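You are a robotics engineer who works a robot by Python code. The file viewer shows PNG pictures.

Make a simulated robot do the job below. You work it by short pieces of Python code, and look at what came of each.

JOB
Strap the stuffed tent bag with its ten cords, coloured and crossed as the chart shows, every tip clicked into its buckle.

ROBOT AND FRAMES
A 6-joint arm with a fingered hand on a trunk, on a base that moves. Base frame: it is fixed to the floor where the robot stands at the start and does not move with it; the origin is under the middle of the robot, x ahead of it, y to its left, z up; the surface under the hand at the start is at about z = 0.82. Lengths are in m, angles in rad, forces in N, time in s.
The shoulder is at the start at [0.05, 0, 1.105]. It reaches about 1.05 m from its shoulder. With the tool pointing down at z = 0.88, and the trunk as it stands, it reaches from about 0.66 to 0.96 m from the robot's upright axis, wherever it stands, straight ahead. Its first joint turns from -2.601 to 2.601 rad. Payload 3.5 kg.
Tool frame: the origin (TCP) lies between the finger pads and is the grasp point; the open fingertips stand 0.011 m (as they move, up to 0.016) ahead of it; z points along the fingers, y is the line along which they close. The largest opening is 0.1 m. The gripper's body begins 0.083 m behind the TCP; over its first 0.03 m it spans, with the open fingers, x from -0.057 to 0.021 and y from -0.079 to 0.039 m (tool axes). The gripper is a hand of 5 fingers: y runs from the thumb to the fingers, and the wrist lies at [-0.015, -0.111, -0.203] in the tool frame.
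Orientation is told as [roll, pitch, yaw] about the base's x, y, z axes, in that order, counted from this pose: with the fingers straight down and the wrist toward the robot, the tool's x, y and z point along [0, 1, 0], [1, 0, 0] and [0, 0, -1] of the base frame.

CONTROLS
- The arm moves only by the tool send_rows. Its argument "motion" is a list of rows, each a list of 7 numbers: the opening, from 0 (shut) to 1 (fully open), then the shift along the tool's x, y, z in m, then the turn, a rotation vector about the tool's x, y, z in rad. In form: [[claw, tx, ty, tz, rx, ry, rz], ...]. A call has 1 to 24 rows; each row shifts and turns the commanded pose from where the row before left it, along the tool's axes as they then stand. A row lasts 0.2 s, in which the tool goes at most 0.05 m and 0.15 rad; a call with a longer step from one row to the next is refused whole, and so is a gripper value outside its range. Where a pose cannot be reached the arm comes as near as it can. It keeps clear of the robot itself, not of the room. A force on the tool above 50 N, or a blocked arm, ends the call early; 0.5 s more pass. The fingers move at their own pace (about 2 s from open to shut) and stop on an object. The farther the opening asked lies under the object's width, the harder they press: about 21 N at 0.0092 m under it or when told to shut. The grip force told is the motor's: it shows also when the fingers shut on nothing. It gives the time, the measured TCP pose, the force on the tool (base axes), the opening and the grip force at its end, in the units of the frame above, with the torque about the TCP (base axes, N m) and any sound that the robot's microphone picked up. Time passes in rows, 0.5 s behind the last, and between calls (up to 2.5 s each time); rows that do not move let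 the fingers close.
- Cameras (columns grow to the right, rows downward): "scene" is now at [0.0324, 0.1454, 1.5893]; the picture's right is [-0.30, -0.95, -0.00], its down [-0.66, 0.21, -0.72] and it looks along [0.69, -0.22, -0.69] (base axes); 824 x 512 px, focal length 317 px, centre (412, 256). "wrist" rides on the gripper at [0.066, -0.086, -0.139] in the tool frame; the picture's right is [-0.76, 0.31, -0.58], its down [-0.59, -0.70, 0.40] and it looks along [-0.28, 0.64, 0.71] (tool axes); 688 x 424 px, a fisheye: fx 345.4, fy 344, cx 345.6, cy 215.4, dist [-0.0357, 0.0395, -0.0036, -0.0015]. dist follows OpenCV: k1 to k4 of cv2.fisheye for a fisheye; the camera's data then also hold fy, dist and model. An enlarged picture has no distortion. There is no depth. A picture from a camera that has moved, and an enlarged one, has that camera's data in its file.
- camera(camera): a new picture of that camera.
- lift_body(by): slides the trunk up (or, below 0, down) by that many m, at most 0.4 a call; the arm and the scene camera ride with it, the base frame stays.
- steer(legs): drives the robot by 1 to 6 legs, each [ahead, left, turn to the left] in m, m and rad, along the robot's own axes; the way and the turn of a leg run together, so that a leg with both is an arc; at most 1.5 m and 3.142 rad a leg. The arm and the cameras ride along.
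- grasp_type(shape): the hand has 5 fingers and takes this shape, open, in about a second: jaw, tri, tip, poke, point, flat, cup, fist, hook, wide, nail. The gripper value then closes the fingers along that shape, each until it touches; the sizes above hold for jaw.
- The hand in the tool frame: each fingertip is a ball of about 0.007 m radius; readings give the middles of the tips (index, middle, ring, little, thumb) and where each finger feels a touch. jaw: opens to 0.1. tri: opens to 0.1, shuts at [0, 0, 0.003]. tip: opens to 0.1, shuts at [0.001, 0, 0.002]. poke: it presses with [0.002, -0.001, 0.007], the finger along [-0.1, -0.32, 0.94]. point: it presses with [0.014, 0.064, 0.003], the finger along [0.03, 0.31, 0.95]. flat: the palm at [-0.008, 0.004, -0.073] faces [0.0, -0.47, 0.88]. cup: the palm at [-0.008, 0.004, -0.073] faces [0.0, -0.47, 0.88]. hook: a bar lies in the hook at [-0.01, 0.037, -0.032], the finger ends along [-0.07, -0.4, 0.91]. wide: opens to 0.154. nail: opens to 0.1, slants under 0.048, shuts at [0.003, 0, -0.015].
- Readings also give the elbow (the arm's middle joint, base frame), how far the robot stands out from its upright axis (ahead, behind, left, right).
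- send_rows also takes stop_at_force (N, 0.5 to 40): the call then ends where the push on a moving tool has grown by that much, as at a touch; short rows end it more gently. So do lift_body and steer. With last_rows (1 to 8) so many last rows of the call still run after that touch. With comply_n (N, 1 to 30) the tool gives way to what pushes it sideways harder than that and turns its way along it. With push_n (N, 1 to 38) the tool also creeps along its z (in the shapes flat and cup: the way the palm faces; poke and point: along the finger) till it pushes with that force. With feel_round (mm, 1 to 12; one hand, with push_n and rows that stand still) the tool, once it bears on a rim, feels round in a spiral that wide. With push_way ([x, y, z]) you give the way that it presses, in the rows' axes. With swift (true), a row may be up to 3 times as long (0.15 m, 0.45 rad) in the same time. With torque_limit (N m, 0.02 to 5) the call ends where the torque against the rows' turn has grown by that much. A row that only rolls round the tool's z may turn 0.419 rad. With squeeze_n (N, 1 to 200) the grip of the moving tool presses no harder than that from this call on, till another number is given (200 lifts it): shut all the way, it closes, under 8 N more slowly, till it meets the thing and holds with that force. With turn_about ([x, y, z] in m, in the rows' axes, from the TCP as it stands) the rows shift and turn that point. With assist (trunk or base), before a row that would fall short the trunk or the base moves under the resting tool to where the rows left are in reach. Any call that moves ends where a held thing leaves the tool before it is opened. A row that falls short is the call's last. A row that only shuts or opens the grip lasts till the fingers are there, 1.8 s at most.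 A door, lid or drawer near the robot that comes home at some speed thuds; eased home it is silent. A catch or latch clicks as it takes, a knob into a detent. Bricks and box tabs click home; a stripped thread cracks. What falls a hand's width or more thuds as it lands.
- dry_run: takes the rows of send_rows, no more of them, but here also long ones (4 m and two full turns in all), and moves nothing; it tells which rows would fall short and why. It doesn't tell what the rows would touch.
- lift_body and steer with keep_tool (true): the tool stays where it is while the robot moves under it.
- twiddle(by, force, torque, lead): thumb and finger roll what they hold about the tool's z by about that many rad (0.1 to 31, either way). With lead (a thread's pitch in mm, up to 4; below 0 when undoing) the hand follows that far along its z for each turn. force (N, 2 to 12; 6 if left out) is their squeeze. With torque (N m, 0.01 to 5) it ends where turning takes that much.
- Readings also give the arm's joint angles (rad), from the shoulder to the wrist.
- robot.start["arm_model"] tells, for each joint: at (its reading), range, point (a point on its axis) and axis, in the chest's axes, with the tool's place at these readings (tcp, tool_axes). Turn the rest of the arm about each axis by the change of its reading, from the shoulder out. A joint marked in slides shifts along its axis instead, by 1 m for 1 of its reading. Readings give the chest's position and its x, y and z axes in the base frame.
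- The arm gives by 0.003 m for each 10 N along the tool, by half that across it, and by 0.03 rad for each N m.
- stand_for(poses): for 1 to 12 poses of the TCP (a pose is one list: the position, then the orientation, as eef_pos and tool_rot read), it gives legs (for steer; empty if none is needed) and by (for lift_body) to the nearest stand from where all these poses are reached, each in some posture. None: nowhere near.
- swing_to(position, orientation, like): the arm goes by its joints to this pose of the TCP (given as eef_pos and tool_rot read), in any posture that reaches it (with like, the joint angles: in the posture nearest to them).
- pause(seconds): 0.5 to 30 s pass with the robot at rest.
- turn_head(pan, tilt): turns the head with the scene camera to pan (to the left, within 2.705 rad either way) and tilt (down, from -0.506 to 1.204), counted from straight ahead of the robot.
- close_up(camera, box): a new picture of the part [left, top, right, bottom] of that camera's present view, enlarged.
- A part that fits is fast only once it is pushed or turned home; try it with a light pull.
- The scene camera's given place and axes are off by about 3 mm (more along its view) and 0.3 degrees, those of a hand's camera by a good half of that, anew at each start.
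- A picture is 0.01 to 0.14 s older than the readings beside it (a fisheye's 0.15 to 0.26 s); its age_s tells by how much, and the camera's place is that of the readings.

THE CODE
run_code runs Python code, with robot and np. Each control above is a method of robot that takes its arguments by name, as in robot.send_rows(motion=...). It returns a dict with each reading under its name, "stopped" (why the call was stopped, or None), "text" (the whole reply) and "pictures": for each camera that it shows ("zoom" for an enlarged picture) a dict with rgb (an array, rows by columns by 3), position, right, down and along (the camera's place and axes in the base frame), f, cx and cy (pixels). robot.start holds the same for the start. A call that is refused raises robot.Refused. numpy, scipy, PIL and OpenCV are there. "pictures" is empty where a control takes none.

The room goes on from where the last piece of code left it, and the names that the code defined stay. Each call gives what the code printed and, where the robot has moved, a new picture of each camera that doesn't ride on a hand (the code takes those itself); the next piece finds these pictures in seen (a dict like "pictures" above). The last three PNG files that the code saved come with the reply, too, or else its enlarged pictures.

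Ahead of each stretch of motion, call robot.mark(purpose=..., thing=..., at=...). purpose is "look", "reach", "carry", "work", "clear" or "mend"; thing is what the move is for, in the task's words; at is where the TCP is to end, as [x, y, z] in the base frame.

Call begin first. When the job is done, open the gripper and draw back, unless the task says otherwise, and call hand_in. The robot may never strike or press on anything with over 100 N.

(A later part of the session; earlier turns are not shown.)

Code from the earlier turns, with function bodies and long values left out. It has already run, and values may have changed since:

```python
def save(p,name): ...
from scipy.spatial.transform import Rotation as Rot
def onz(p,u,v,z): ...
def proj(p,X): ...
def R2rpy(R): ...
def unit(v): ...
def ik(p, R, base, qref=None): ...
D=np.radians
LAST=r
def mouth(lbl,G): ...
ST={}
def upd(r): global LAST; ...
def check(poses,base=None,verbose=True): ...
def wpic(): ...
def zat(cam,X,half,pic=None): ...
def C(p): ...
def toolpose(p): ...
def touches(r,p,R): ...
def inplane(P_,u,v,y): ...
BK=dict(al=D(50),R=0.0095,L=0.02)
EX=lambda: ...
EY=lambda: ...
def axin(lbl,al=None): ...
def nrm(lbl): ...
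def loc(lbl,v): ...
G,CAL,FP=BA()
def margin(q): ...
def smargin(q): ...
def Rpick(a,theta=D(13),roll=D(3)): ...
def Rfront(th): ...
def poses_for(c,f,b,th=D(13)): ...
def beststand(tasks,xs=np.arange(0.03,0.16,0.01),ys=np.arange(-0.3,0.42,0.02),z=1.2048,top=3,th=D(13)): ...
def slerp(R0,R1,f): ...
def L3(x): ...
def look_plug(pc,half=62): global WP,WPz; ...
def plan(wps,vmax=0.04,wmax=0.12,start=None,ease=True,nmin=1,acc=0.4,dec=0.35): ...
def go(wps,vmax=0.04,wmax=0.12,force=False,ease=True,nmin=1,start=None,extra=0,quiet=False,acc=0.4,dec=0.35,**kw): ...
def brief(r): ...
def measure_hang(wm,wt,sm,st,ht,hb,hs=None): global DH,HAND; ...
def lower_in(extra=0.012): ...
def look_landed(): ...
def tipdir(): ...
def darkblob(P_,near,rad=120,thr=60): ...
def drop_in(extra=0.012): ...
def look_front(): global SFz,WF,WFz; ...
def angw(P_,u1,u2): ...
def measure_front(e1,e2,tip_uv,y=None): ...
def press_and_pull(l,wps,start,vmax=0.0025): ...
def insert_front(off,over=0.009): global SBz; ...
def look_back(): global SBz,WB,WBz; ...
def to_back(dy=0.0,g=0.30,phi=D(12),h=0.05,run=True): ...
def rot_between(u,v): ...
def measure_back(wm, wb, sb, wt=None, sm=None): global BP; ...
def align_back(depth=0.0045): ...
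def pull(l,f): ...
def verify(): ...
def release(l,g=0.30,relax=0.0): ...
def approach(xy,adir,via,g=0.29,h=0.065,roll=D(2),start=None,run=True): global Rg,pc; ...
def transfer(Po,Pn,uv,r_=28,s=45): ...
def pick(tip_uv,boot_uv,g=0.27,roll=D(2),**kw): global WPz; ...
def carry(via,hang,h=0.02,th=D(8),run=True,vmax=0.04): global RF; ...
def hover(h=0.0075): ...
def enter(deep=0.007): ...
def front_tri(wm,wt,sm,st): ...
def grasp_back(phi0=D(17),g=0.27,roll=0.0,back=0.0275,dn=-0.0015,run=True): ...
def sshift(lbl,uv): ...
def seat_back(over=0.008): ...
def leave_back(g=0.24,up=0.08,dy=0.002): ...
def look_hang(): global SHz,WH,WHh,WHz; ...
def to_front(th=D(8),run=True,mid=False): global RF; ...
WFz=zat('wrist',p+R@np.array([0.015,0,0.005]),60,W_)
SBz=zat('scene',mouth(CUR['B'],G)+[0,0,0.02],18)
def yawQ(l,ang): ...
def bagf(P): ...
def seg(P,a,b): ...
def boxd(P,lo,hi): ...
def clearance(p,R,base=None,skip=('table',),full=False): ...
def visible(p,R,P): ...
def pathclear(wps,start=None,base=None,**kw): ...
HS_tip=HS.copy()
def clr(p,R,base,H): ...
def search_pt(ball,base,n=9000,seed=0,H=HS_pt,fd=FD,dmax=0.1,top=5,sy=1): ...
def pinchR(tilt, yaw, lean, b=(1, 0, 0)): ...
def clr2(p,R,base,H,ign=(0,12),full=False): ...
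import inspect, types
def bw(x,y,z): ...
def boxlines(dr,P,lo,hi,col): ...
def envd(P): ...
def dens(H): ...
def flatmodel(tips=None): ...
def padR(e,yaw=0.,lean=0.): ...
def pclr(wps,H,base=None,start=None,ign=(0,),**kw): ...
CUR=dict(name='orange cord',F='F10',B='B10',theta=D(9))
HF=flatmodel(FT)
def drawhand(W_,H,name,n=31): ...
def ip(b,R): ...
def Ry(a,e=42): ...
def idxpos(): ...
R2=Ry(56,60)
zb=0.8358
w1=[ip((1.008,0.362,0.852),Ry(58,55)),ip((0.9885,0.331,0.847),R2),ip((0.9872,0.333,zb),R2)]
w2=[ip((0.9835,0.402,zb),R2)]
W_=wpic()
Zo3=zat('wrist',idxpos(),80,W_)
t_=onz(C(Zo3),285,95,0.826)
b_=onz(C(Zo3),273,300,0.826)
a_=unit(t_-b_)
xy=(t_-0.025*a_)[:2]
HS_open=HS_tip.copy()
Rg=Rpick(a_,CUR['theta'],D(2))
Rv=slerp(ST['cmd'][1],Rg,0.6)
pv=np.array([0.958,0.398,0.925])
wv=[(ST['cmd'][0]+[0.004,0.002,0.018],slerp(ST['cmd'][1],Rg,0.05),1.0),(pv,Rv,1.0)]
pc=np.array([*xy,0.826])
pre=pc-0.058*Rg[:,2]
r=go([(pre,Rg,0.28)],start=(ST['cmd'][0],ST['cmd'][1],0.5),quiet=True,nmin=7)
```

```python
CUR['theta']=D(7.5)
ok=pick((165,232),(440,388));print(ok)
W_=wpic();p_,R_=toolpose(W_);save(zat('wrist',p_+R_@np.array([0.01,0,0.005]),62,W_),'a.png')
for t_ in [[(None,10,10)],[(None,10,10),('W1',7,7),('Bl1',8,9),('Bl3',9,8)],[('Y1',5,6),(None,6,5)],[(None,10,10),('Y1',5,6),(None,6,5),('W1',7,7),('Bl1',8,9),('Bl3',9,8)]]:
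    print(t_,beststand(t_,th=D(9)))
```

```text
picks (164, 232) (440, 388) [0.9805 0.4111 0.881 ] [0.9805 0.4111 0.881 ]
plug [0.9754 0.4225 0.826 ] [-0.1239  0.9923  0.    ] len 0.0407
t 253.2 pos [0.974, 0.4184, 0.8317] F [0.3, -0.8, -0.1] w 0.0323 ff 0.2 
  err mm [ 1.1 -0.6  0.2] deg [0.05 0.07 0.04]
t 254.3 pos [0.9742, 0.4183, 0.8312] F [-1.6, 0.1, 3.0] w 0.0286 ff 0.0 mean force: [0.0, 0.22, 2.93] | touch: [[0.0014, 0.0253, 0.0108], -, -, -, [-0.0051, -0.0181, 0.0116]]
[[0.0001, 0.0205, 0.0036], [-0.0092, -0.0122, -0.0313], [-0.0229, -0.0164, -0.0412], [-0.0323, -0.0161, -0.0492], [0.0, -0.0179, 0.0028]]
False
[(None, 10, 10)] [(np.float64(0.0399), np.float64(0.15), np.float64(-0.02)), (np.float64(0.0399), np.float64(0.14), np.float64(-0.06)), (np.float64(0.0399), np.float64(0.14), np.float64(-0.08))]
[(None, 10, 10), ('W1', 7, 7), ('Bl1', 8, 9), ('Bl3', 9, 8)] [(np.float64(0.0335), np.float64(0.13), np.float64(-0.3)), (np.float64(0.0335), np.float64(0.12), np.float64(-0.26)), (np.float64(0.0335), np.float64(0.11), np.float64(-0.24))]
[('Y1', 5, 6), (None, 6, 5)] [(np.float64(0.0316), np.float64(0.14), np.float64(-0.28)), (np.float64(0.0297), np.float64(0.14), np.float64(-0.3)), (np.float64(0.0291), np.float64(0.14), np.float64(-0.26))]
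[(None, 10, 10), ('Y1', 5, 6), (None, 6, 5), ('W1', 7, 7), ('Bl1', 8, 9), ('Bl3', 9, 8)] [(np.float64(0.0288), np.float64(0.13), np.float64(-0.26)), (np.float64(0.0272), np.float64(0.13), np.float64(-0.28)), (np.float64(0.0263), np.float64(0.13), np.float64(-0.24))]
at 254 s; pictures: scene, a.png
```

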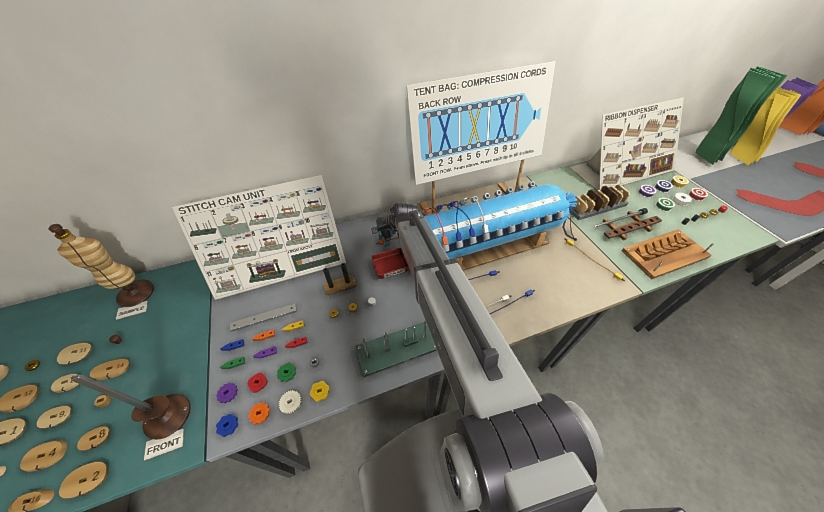

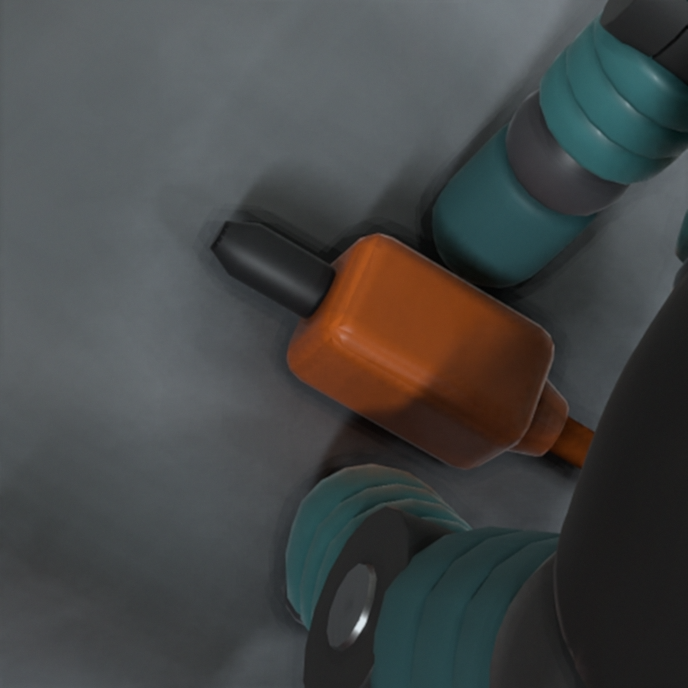

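```python
print(LAST['text'])
r=upd(robot.send_rows(motion=[[0.0]+[0]*6]));brief(r);print(r['fingertips']);touches(r,ST['p'],ST['R'])
W_=wpic();p_,R_=toolpose(W_);save(zat('wrist',p_+R_@np.array([0.01,0,0.005]),62,W_),'a.png')
```

```text
time_s: 254.3
eef_pos: [0.9742, 0.4183, 0.8312]
tool_rot: [0.132, 0.036, 0.125]
ft_force: [-1.6, 0.1, 3.0]
mean force: [0.0, 0.22, 2.93]
wrist_torque: [-0.01, 0.03, 0.03]
gripper_width: 0.0286
finger_force: 0.0
shape: tip
fingertips: [[0.0001, 0.0205, 0.0036], [-0.0092, -0.0122, -0.0313], [-0.0229, -0.0164, -0.0412], [-0.0323, -0.0161, -0.0492], [0.0, -0.0179, 0.0028]]
touch: [[0.0014, 0.0253, 0.0108], -, -, -, [-0.0051, -0.0181, 0.0116]]
joint angles: [0.045, 1.312, 0.0, 0.19, 0.302, -0.742, -0.286]
elbow: [0.7786, 0.3642, 1.058]
joints allow a turn about the tool's z of: [2.094, -1.571]
trunk travel left (down, up): [-0.7, 0.01]
robot x, y, heading: [0.1786, 0.3936, 0.003]
stands out: [0.843, 0.334, 0.316, 0.317]
chest position: [0.1768, 0.3939, 1.2052]
chest axes: [[1.0, 0.0002, 0.0006], [-0.0002, 1.0, -0.0006], [-0.0006, 0.0006, 1.0]]
head pan, tilt: [-0.3, 0.878]
t 255.0 pos [0.9737, 0.4183, 0.8319] F [-1.0, -0.5, 4.7] w 0.0165 ff 0.0 mean force: [-1.4, -0.1, 3.83] | touch: [-, -, -, -, [-0.0054, -0.0138, 0.0123]]
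[[0.0007, 0.0169, 0.0046], [-0.0092, -0.0122, -0.0313], [-0.0229, -0.0164, -0.0412], [-0.0323, -0.0161, -0.0492], [0.0005, -0.0133, 0.0024]]
touch at [0.96   0.4129 0.8195]
at 255 s; pictures: scene, a.png
```

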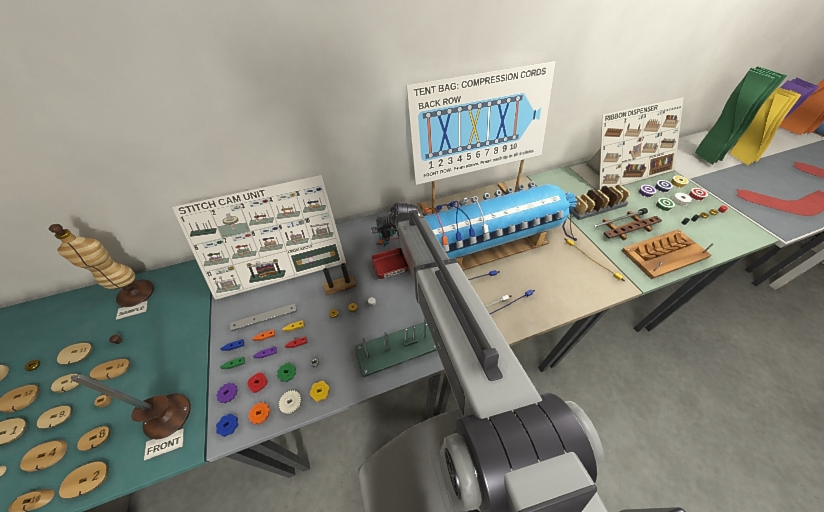

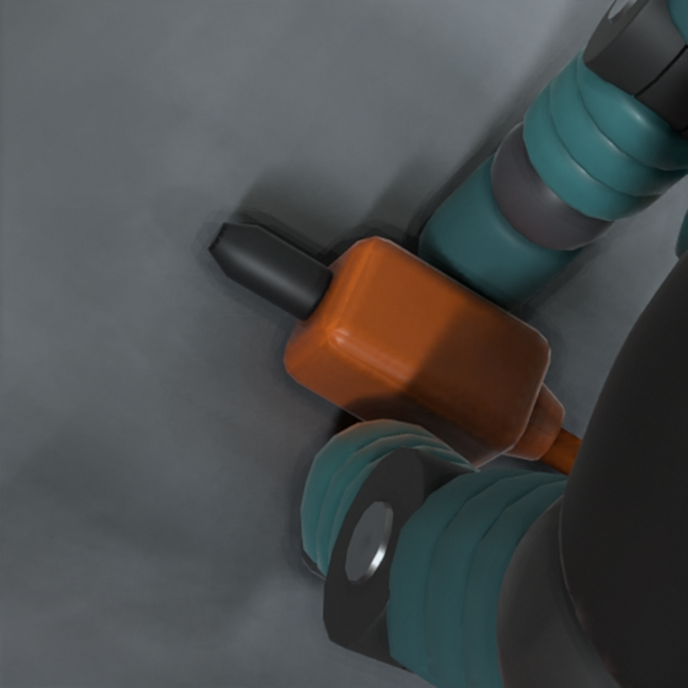

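```python
r=upd(robot.send_rows(motion=[[0.0]+[0]*6]*3));brief(r);print(r['fingertips']);touches(r,ST['p'],ST['R'])
W_=wpic();p_,R_=toolpose(W_);save(zat('wrist',p_+R_@np.array([0.01,0,0.005]),62,W_),'a.png')
```

```text
t 256.2 pos [0.9743, 0.4184, 0.8312] F [-0.1, 0.8, 2.7] w 0.0077 ff 21.8 mean force: [-0.76, 0.25, 3.41] | touch: [[0.0008, 0.0089, 0.0038], -, -, -, [0.0003, -0.0044, 0.0026]]
[[0.0006, 0.0131, 0.0033], [-0.0079, -0.0152, -0.0401], [-0.0232, -0.0184, -0.0491], [-0.0308, -0.0188, -0.0588], [0.0001, -0.0099, 0.0027]]
touch at [0.9828 0.4208 0.8272]
touch at [0.9698 0.4185 0.8288]
at 256 s; pictures: scene, a.png
```

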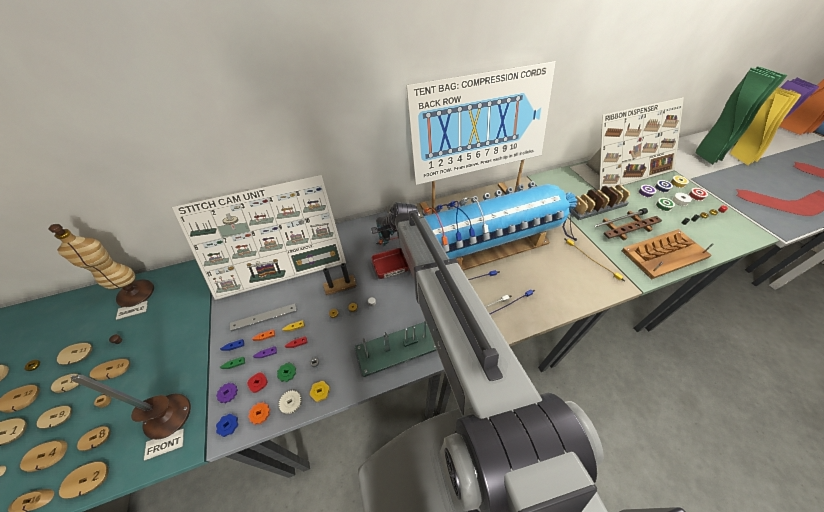

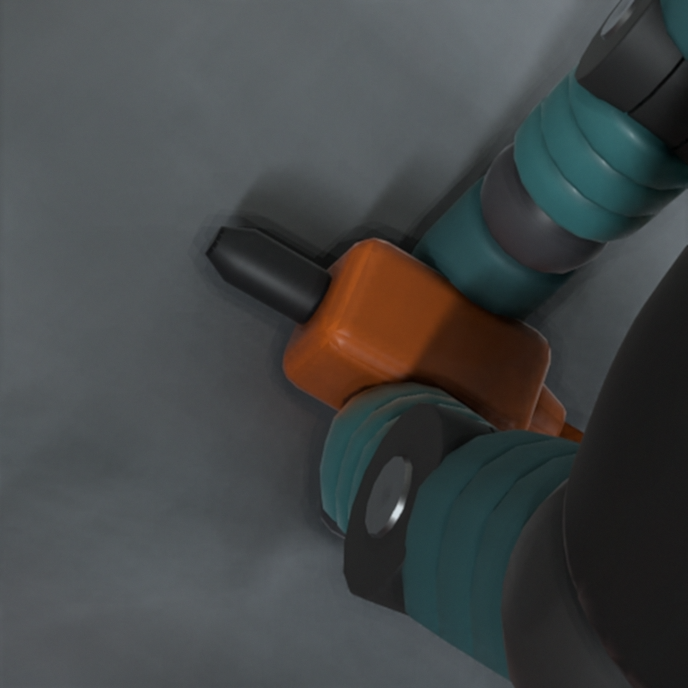

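```python
def standmargin(tasks,x,y,z=1.2048,th=D(9)):
    P=sum([poses_for(*t,th=th) for t in tasks],[])
    return min(smargin(ik(p_,R_,(x,y,0,z),[0,0,0,0,0.5,-1.3,-1.5])) for p_,R_ in P)
ys=np.arange(-0.3,0.06,0.05)
for t_ in [[(None,10,10)],[('Y1',5,6),(None,6,5)],[('W1',7,7)],[('Bl1',8,9)],[('Bl3',9,8)]]:
    print(t_, ys.round(2))
    for x in (0.08,0.11,0.14,0.17): print('  ',x,np.array([standmargin(t_,x,y) for y in ys]).round(3))
print([ (i,mouth('B%d'%i,G).round(3)) for i in range(5,11)])
```

```text
[(None, 10, 10)] [-0.3  -0.25 -0.2  -0.15 -0.1  -0.05 -0.    0.05]
   0.08 [ 0.005  0.006  0.005  0.    -0.007 -0.018 -0.031 -0.047]
   0.11 [ 0.035  0.036  0.035  0.03   0.022  0.011 -0.003 -0.019]
   0.14 [0.024 0.023 0.027 0.036 0.04  0.04  0.026 0.009]
   0.17 [-0.005 -0.006 -0.002  0.007  0.021  0.039  0.04   0.036]
[('Y1', 5, 6), (None, 6, 5)] [-0.3  -0.25 -0.2  -0.15 -0.1  -0.05 -0.    0.05]
   0.08 [-0.027 -0.011  0.001  0.011  0.011  0.008  0.004  0.001]
   0.11 [0.002 0.018 0.021 0.016 0.012 0.008 0.004 0.001]
   0.14 [0.03  0.028 0.022 0.016 0.011 0.008 0.005 0.002]
   0.17 [ 0.003  0.011 -0.004 -0.014 -0.018 -0.021 -0.02  -0.013]
[('W1', 7, 7)] [-0.3  -0.25 -0.2  -0.15 -0.1  -0.05 -0.    0.05]
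   0.08 [-0.006  0.004  0.011  0.015  0.015  0.006 -0.02  -0.042]
   0.11 [ 0.023  0.033  0.034  0.036  0.014 -0.017 -0.045 -0.068]
   0.14 [ 0.034  0.029  0.019  0.015 -0.007 -0.04  -0.069 -0.094]
   0.17 [ 0.015  0.    -0.01  -0.015 -0.027 -0.062 -0.092 -0.119]
[('Bl1', 8, 9)] [-0.3  -0.25 -0.2  -0.15 -0.1  -0.05 -0.    0.05]
   0.08 [ 0.004  0.008  0.009  0.008  0.003 -0.005 -0.016 -0.03 ]
   0.11 [ 0.033  0.035  0.037  0.038  0.033  0.024  0.013 -0.001]
   0.14 [0.033 0.023 0.018 0.018 0.022 0.032 0.035 0.014]
   0.17 [ 0.004 -0.007 -0.012 -0.012 -0.007  0.003  0.01  -0.013]
[('Bl3', 9, 8)] [-0.3  -0.25 -0.2  -0.15 -0.1  -0.05 -0.    0.05]
   0.08 [-0.     0.007  0.011  0.003 -0.026 -0.051 -0.071 -0.085]
   0.11 [ 0.029  0.034  0.014 -0.02  -0.05  -0.076 -0.097 -0.113]
   0.14 [ 0.026  0.021 -0.006 -0.041 -0.073 -0.101 -0.123 -0.14 ]
   0.17 [-0.003 -0.009 -0.025 -0.062 -0.095 -0.124 -0.149 -0.167]
[(5, array([0.946, 0.093, 0.971])), (6, array([0.949, 0.047, 0.971])), (7, array([0.952, 0.001, 0.971])), (8, array([ 0.955, -0.045,  0.971])), (9, array([ 0.958, -0.091,  0.971])), (10, array([ 0.961, -0.136,  0.971]))]
at 256 s; pictures: none, as the robot has not moved
```

```python
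RF=Rfront(D(8));p0,R0,_=ST['cmd']
wl=[(p0+[0.001,0.004,0.04],R0,0),(np.array([0.972,0.432,0.97]),slerp(R0,RF,0.04),0),(np.array([0.955,0.428,1.10]),slerp(R0,RF,0.35),0),(np.array([0.90,0.41,1.205]),RF,0)]
ps=pclr(wl,HS_tip,ign=(0,12,13),vmax=0.035,dec=0.2)
assert check(ps,verbose=False)>0
robot.mark(purpose='carry',thing='orange cord',at=L3(mouth('B10',G)-[0.096,0.003,-0.124]+[0,0,0.018]))
r=go(wl,vmax=0.035,start=ST['cmd'],dec=0.2,quiet=True)
W_=wpic();save(W_,'b.png');save(zat('scene',ST['p']+[0.05,0,-0.05],60),'a.png')
```

```text
clearance [((0.0184, 'bin', 13), 0), ((0.0312, 'bin', 13), 1), ((0.0535, 'bin', 12), 2)]
rows 21 margins [2.378 0.573 9.    0.091 2.007 0.414 0.89 ] max jump 0.14
t 260.9 pos [0.9008, 0.409, 1.2045] F [-0.7, -0.3, -0.1] w 0.0069 ff 9.5 touch: [[0.0014, 0.0084, 0.0031], -, -, -, [0.0017, -0.0057, 0.0029]]
  err mm [ 0.8 -1.  -0.5] deg [ 0.12 -0.03 -0.18]
at 262 s; pictures: scene, b.png, a.png
```

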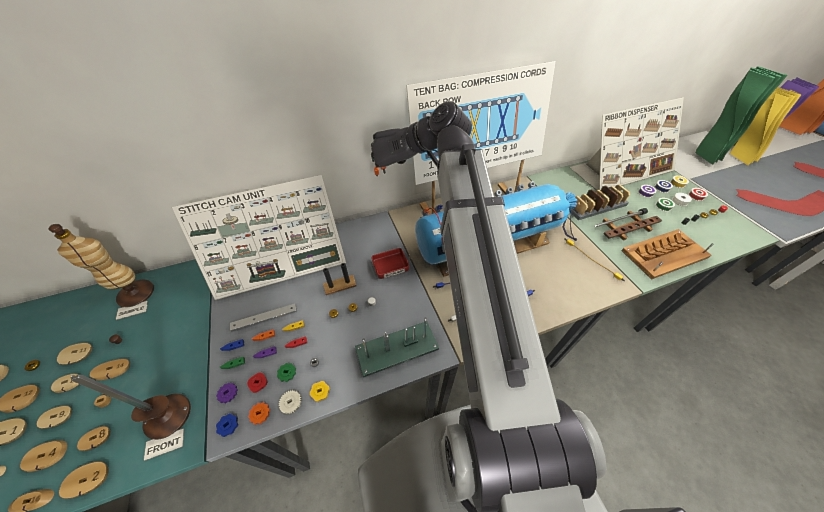

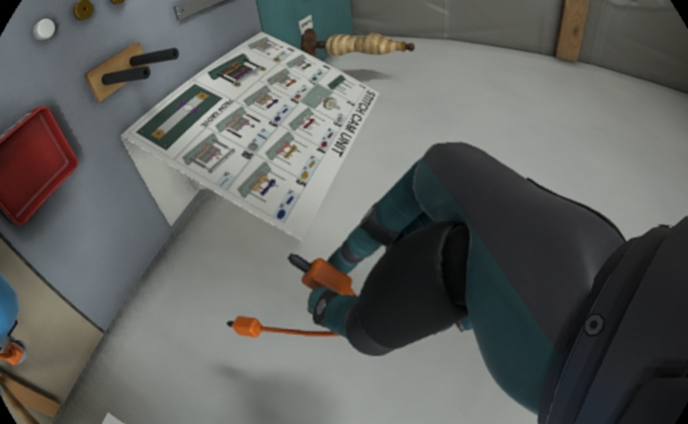

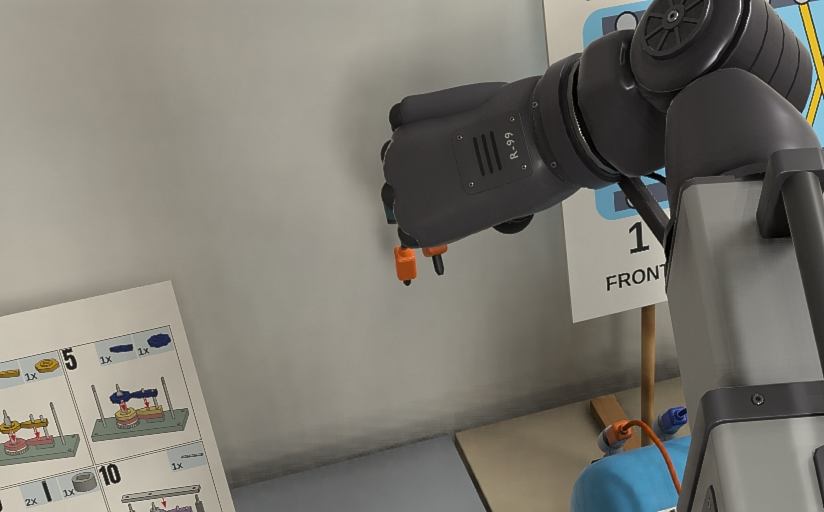

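```python
r=upd(robot.steer(legs=[[-0.062,-0.604,0]]));brief(r);print(ST['base'],R2rpy(ST['R']),R2rpy(RF))
if not r['stopped']:
    hp=mouth('B10',G)-np.array([0.096,0.003,-0.124])+[0,0,0.018]
    s0=(ST['p'],ST['R'],0)
    ps=pclr([(hp,RF,0)],HS_tip,start=s0,vmax=0.02,dec=0.2)
    r=go([(hp,RF,0)],start=s0,vmax=0.02,dec=0.2,quiet=True);r=upd(robot.pause(seconds=1.0));print(r.get('touch'));look_hang()
```

```text
t 265.9 pos [0.8365, -0.1969, 1.2042] F [0.3, -0.2, 0.3] w 0.0069 ff 9.6 touch: [[0.0009, 0.0077, 0.0028], -, -, -, [0.0007, -0.0067, 0.003]]
(0.1151, -0.2123, np.float64(-0.0014999988750015187), 1.2044) [-0.821 -0.002  1.631] [-0.8203  0.      1.6361]
clearance [((0.1053, 'bag', 12), 8), ((0.1083, 'bag', 12), 7), ((0.1145, 'bag', 12), 6)]
rows 9 margins [2.384 0.584 9.    0.088 2.006 0.705 0.831] max jump 0.03
t 268.4 pos [0.8666, -0.1396, 1.1129] F [1.0, 0.3, -0.9] w 0.0069 ff 9.7 touch: [[0.0017, 0.0082, 0.0032], -, -, -, [0.002, -0.0063, 0.0032]]
  err mm [ 1.2 -0.2 -0. ] deg [ 0.06 -0.09  0.16]
[[0.0011, 0.0079, 0.0035], None, None, None, [0.0013, -0.0058, 0.0025]]
still? 0 after 0
mouth px [[277.1626 288.3744]] [[452.5595 301.7279]]
at 269 s; pictures: scene, a.png, b.png, c.png
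```

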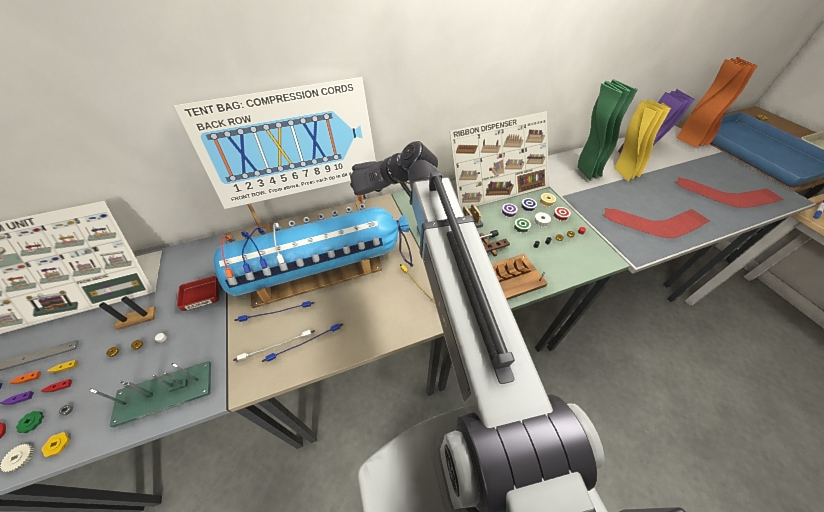

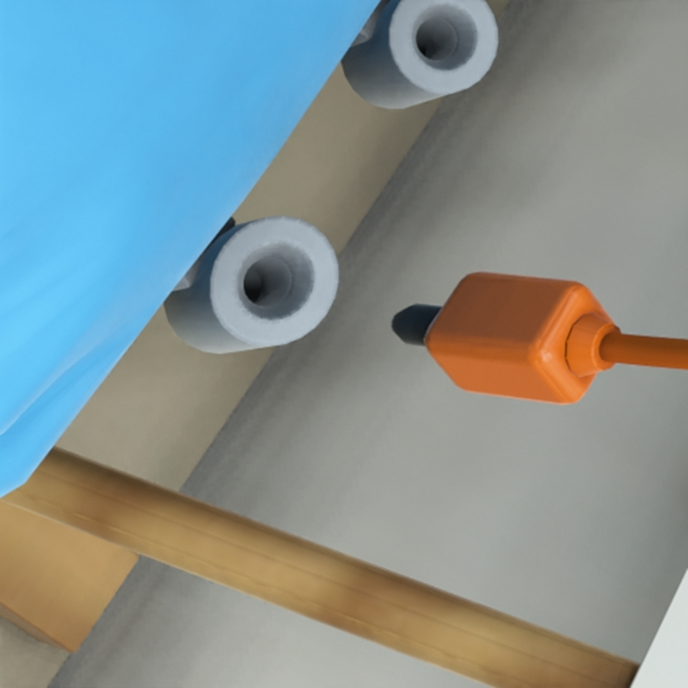

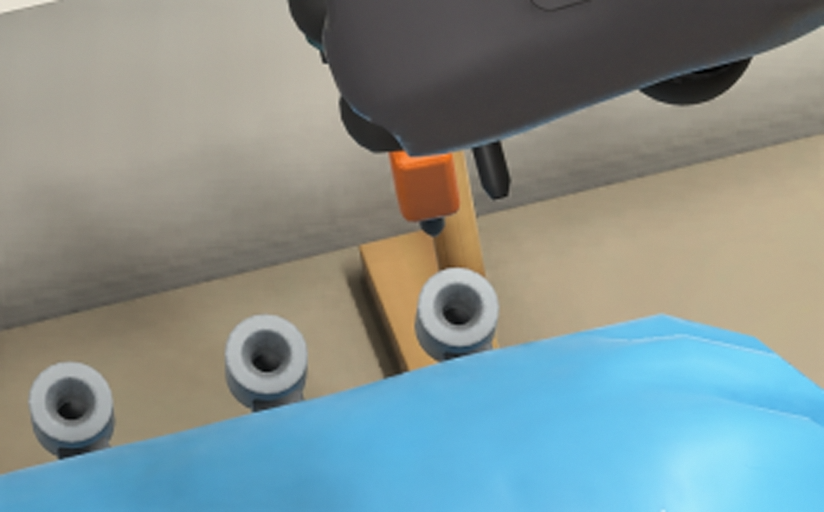

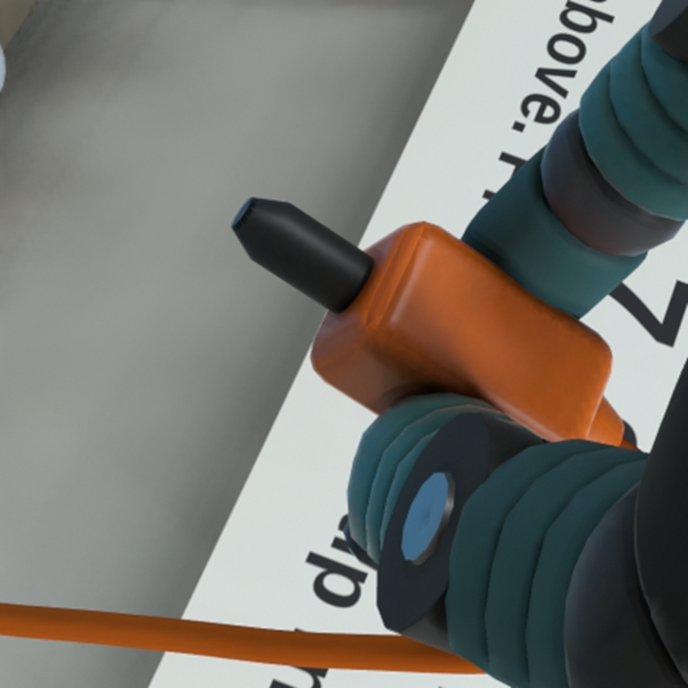

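```python
measure_hang((276,282),(399,324),(458,308),(433,229),(242,214),(355,285),(500,196))
hover()
```

```text
mouth-model [-0.004  -0.0007  0.0018] err 0.0004 0.0 move [-0.0075 -0.0021 -0.0178] hang [ 0.1029  0.0043 -0.1238]
held y 0.0010500000000000006 [0.026  0.001  0.0055] [0.9963 0.     0.0862] 0.011708794048798968
held tri [0.0263 0.0007 0.0049] 0.00016938173471457647
t 271.1 pos [0.857, -0.1428, 1.1035] F [-0.8, -0.6, -0.5] w 0.0069 ff 9.9 touch: [[0.0008, 0.0081, 0.0031], -, -, -, [0.001, -0.0058, 0.0036]]
  err mm [-0.5 -2.   1.3] deg [ 0.18 -0.09  0.16]
still? 0 after 0
mouth px [[271.2196 287.1899]] [[452.7104 301.6507]]
at 272 s; pictures: scene, a.png, b.png, c.png
```

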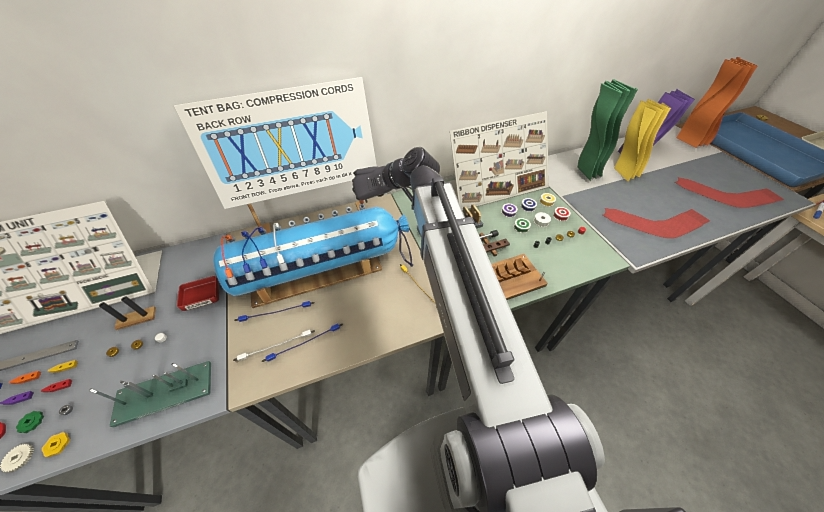

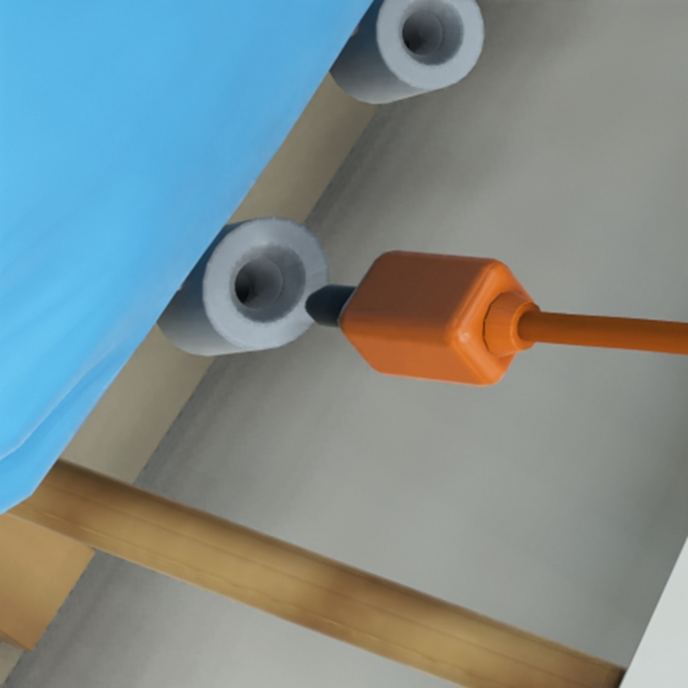

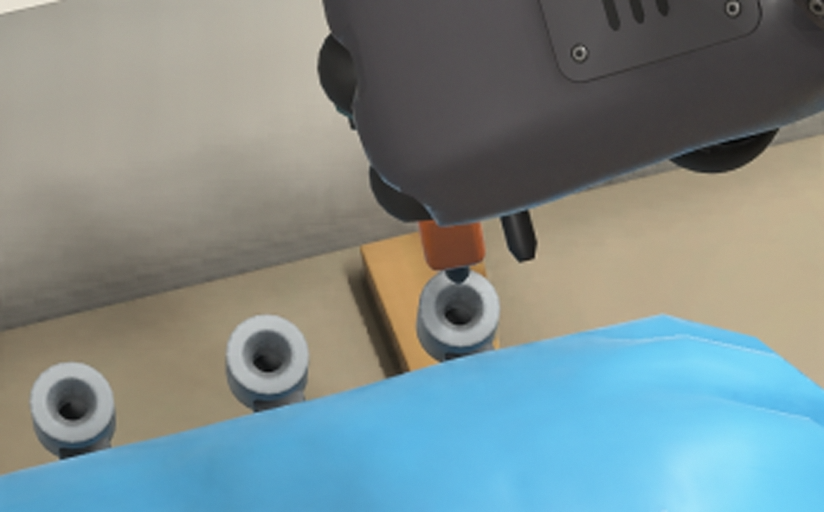

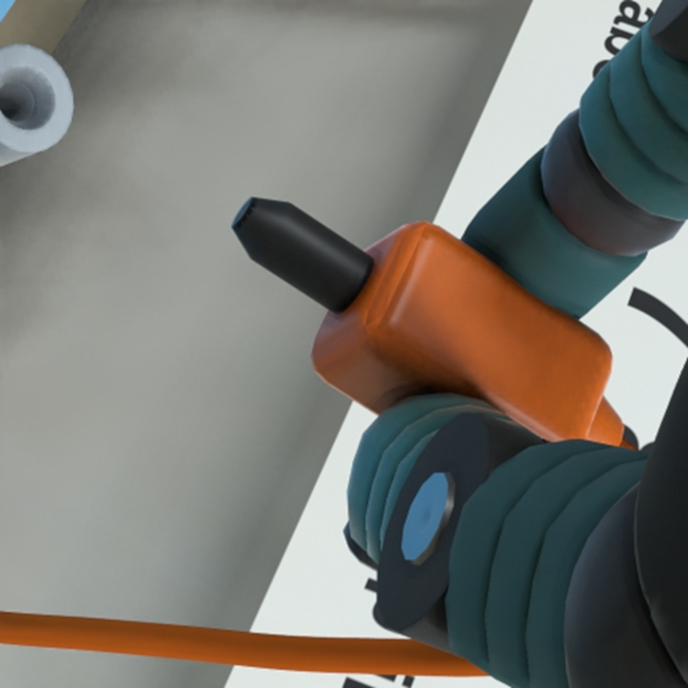

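```python
measure_hang((266,284),(312,305),(459,308),(458,277),(242,214),(355,285),(527,259))
enter();look_landed()
```

```text
mouth-model [-0.0032 -0.001   0.0009] err 0.0003 0.0002 move [-0.0004  0.0009 -0.0088] hang [ 0.1045  0.0043 -0.1233]
held y 0.0006000000000000003 [0.0262 0.0006 0.0048] [0.9963 0.     0.0862] 0.011647809617975716
held tri [0.0264 0.0011 0.0055] 0.00038662011802666766
t 273.4 pos [0.8627, -0.1397, 1.0862] F [0.1, 0.0, 0.4] w 0.0069 ff 10.0 touch: [[0.0015, 0.0078, 0.0041], -, -, -, [0.0001, -0.0065, 0.0033]]
  err mm [ 1.3  0.8 -1. ] deg [ 0.18 -0.09  0.16]
at 274 s; pictures: scene, a.png, b.png
```

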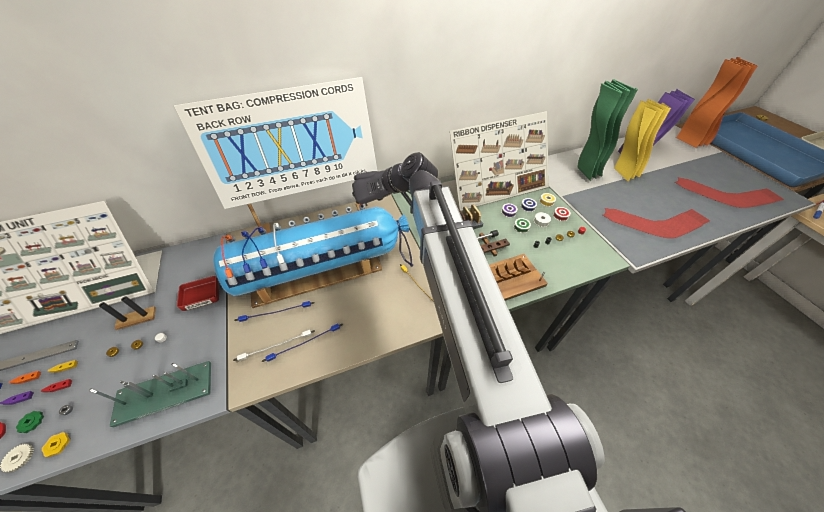

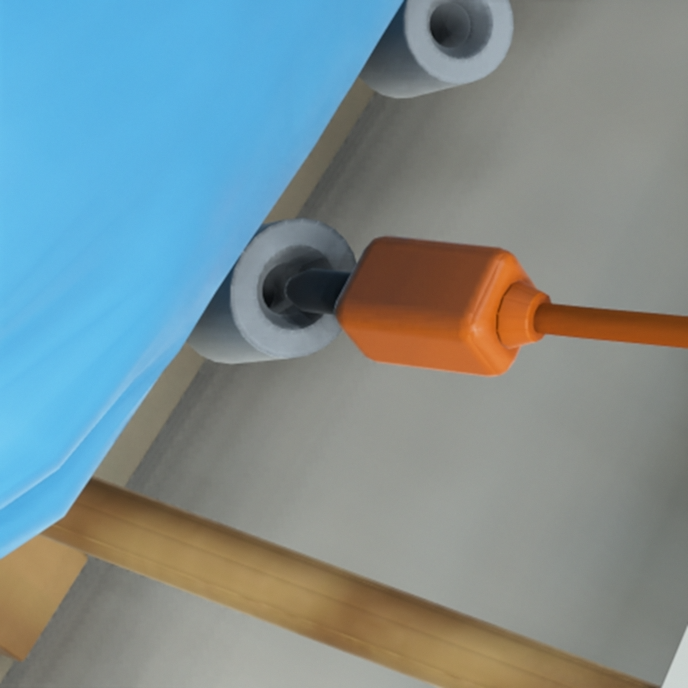

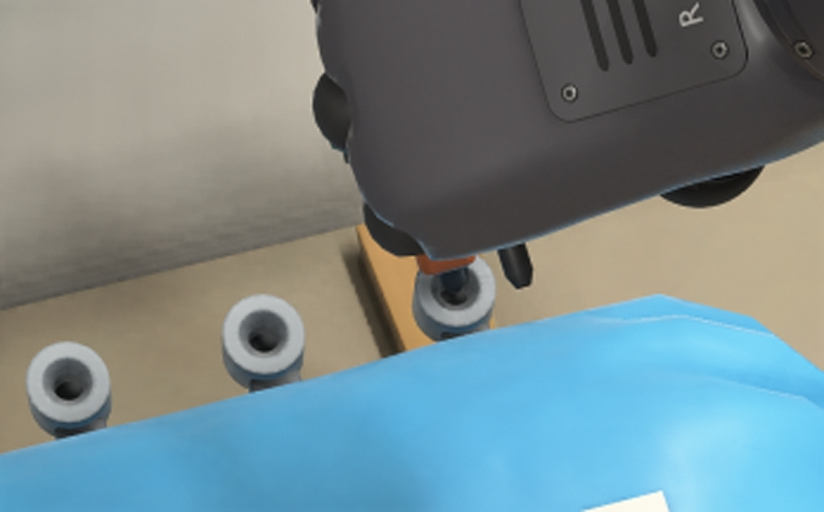

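```python
to_front(th=D(7))
```

```text
rows 10 margins [2.465 0.79  9.    0.05  1.896 0.909 0.612] max jump 0.02
t 275.8 pos [0.8248, -0.1464, 0.9995] F [-0.1, 0.6, -0.2] w 0.0069 ff 9.5 touch: [[0.0011, 0.0082, 0.002], -, -, -, [0.0013, -0.006, 0.0024]]
  err mm [ 1.9 -0.3 -0.7] deg [-0.12  0.09  0.16]
model mouth px [[269.0677 302.6778]] [[506.4661 437.3721]] tip px [[346.0004 344.0573]] [[501.6225 415.3199]]
at 276 s; pictures: scene, a.png, b.png
```

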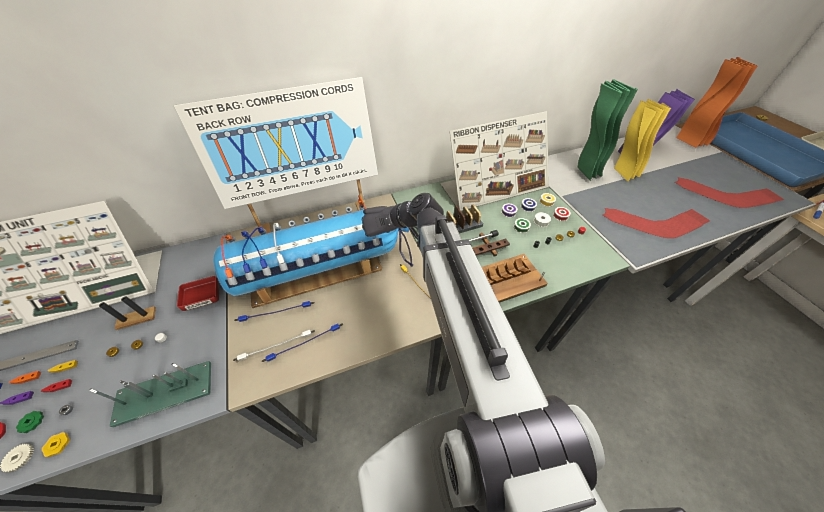

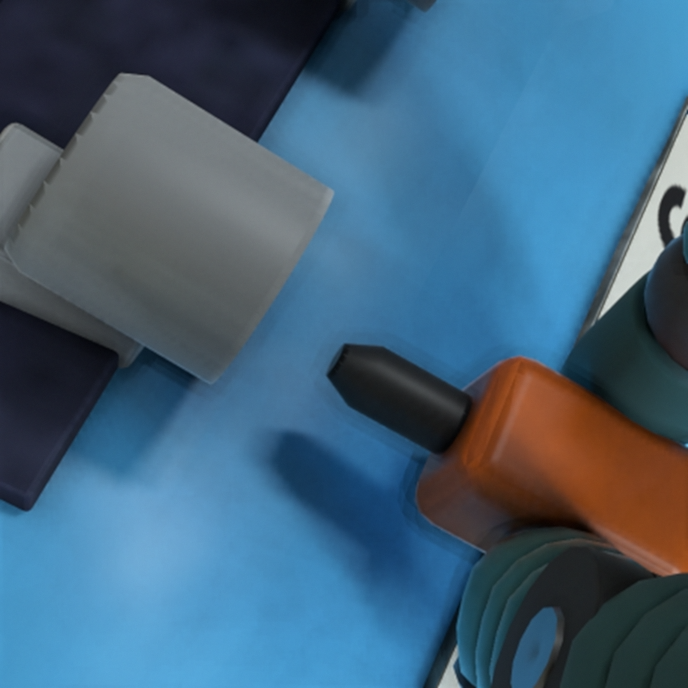

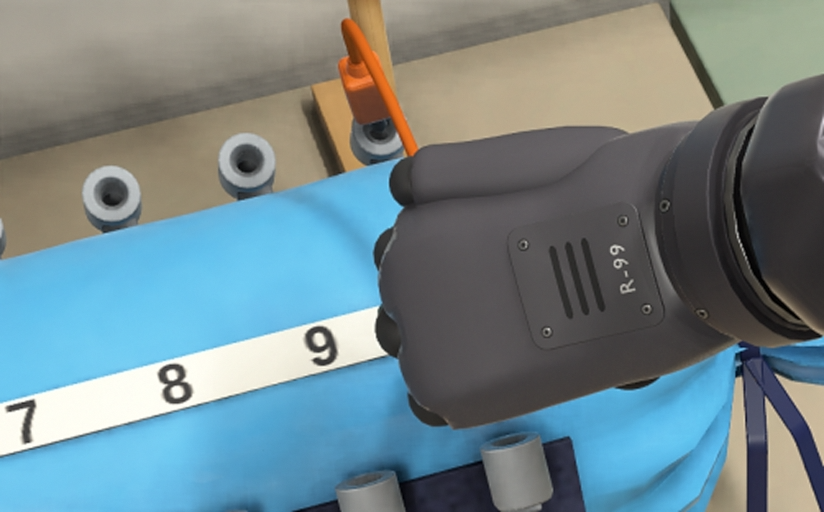

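```python
def insert_front(off,over=0.009,yaw=D(5)):
    l=CUR['F'];a_=axin(l);p=toolpose(WFz)[0];R=ST['cmd'][1];pl_=p-off[1]*EY()-off[2]*nrm(l)
    p1=pl_+a_*max(-off[0]-0.003,0);pm=pl_+a_*(-off[0]+0.009);p2=pl_+a_*(-off[0]+0.012+over)
    Q=yawQ(l,yaw);c=R@np.array([0.001,0.001,0.003]);p2=p2+c-Q@c
    robot.mark(purpose='work',thing=CUR['name']+' tip into front buckle '+l[1:],at=L3(p2-over*a_))
    ok=press_and_pull(l,[(p1,R,0),(pm,R,0),(p2,Q@R,0)],(p,R,0))
    W_=wpic();p,R=toolpose(W_);save(zat('wrist',p+R@np.array([0.015,0,0.005]),60,W_),'a.png')
    global SBz;SBz=zat('scene',mouth(CUR['B'],G)+[0,0,0.02],18);save(SBz,'b.png');print('back mouth px',proj(C(SBz),mouth(CUR['B'],G)));return ok
off=measure_front((334,191),(212,384),(337,360))
```

```text
in hand [0.0251 0.0015 0.0093] depth diff mm -3.0 tip-mouth mm [-8.3929  0.6364 -6.1572]
at 276 s; pictures: none, as the robot has not moved
```

```python
t_=inplane(WFz,337,360,0.0015);b_=inplane(WFz,452,423,0.0015);a_=unit(t_-b_);print(t_,b_,np.degrees(np.arctan2(a_[2],a_[0])),np.linalg.norm(t_-b_))
p,R=toolpose(WFz);print(loc('F10',R@a_),BK)
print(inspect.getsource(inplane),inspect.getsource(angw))
```

```text
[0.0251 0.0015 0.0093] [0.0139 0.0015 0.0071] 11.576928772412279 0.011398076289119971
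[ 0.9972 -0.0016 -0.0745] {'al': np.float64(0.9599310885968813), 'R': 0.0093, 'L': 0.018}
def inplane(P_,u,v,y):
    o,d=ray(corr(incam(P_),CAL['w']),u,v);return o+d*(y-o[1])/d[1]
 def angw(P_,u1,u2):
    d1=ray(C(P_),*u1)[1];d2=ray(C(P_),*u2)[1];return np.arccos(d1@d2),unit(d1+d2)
at 276 s; pictures: none, as the robot has not moved
```

```python
def insert_front(off,over=0.009,yaw=D(5),dth=0.0):
    l=CUR['F'];a_=axin(l);p=toolpose(WFz)[0];R0=ST['cmd'][1];R=R0@Rot.from_rotvec([0,dth,0]).as_matrix();tt=np.array([0.025,0.001,0.007])
    pl_=p-off[1]*EY()-off[2]*nrm(l)+R0@tt-R@tt
    p1=pl_+a_*max(-off[0]-0.003,0);pm=pl_+a_*(-off[0]+0.009);p2=pl_+a_*(-off[0]+0.012+over)
    Q=yawQ(l,yaw);c=R@np.array([0.001,0.001,0.003]);p2=p2+c-Q@c
    robot.mark(purpose='work',thing=CUR['name']+' tip into front buckle '+l[1:],at=L3(p2-over*a_))
    ok=press_and_pull(l,[(p1,R,0),(pm,R,0),(p2,Q@R,0)],(p,R0,0))
    W_=wpic();p,R=toolpose(W_);save(zat('wrist',p+R@np.array([0.015,0,0.005]),60,W_),'a.png')
    global SBz;SBz=zat('scene',mouth(CUR['B'],G)+[0,0,0.02],18);save(SBz,'b.png');print('back mouth px',proj(C(SBz),mouth(CUR['B'],G)));return ok
print(np.abs(Rfront(D(7))@Rot.from_rotvec([0,D(3),0]).as_matrix()-Rfront(D(10))).max())
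assert np.abs(Rfront(D(7))@Rot.from_rotvec([0,D(3),0]).as_matrix()-Rfront(D(10))).max()<1e-6
ok=insert_front(off+[0,0,0.0004],dth=D(3))
```

```text
2.220446049250313e-16
t 279.1 pos [0.805, -0.1486, 0.9826] F [9.4, 1.9, 13.2] w 0.0087 ff 21.4 touch: [[0.0007, 0.0088, 0.0026], -, -, -, [-0.0024, -0.0049, 0.0008]] | heard: snap
  err mm [ 1.5 -0.4  4.1] deg [ 0.21 -0.31 -0.14]
  force (axis,y,n) [-16.3   1.3  -0.2]
t 280.6 pos [0.8098, -0.1492, 0.9875] F [-0.6, -0.6, -4.6] w 0.0073 ff 21.1 mean force: [-0.33, -0.76, -2.91] | touch: [[0.0009, 0.007, 0.0019], -, -, -, [0.0034, -0.0072, 0.0016]]
  err mm [-0.1 -1.4 -0.2] deg [-0.2  -0.08  0.11]
  pull [ 2.6 -0.7 -1.4]
back mouth px [[453.7365 308.9972]]
at 281 s; pictures: scene, a.png, b.png
```

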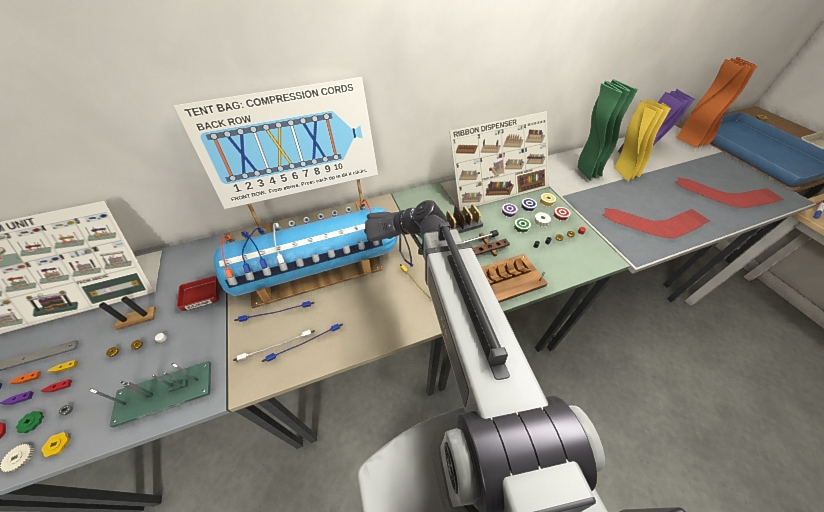

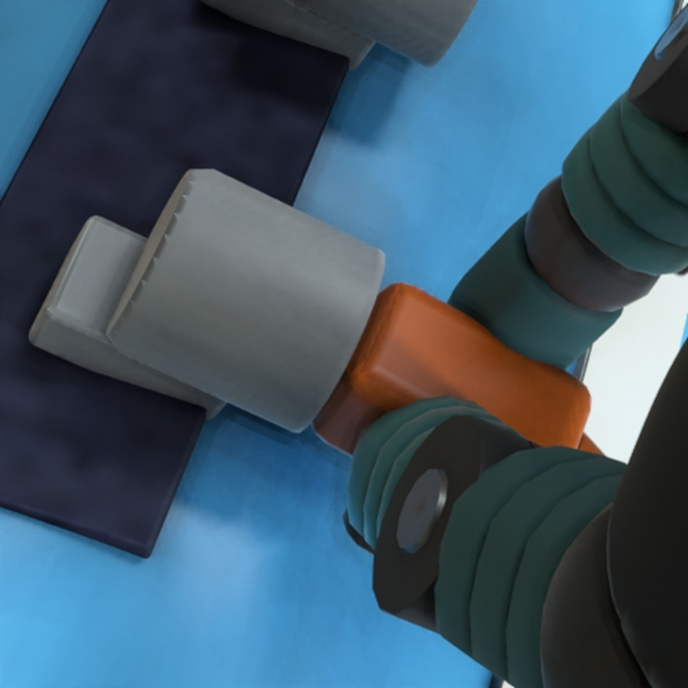

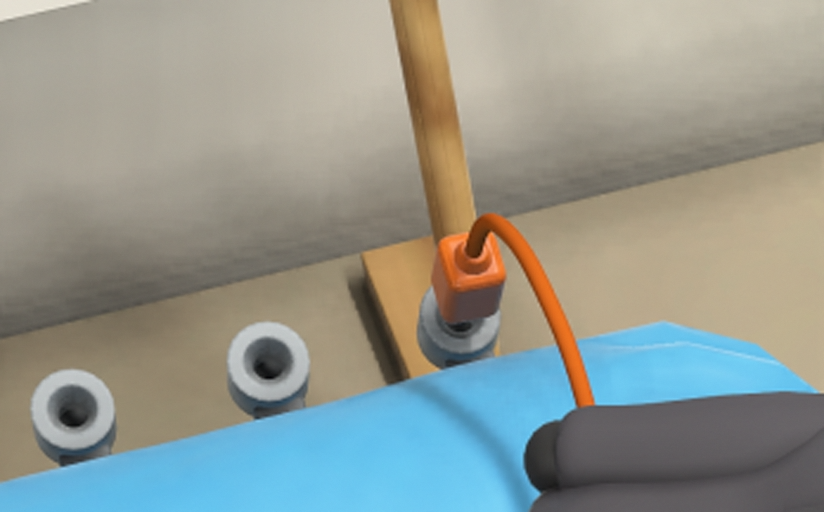

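```python
release('F10',g=0.26,relax=0.002);to_back(dy=-0.004,g=0.28,phi=D(16))
```

```text
t 282.7 pos [0.8094, -0.1489, 0.9858] F [0.0, 0.4, -0.6] w 0.027 ff 0.1 
  err mm [ 0.6 -1.1 -0.2] deg [-0.02 -0.19  0.04]
rows 10 margins [2.451 0.748 9.    0.037 1.884 0.326 0.701] max jump 0.12
t 285.3 pos [0.9413, -0.1414, 1.0422] F [-0.5, 0.1, 0.2] w 0.0286 ff 0.1 
  err mm [ 0.7 -0.1 -0.8] deg [ 0.01 -0.16  0.11]
mouth px [[339.7327 373.1656]] [[439.5713 260.6329]]
at 285 s; pictures: scene, a.png, b.png
```

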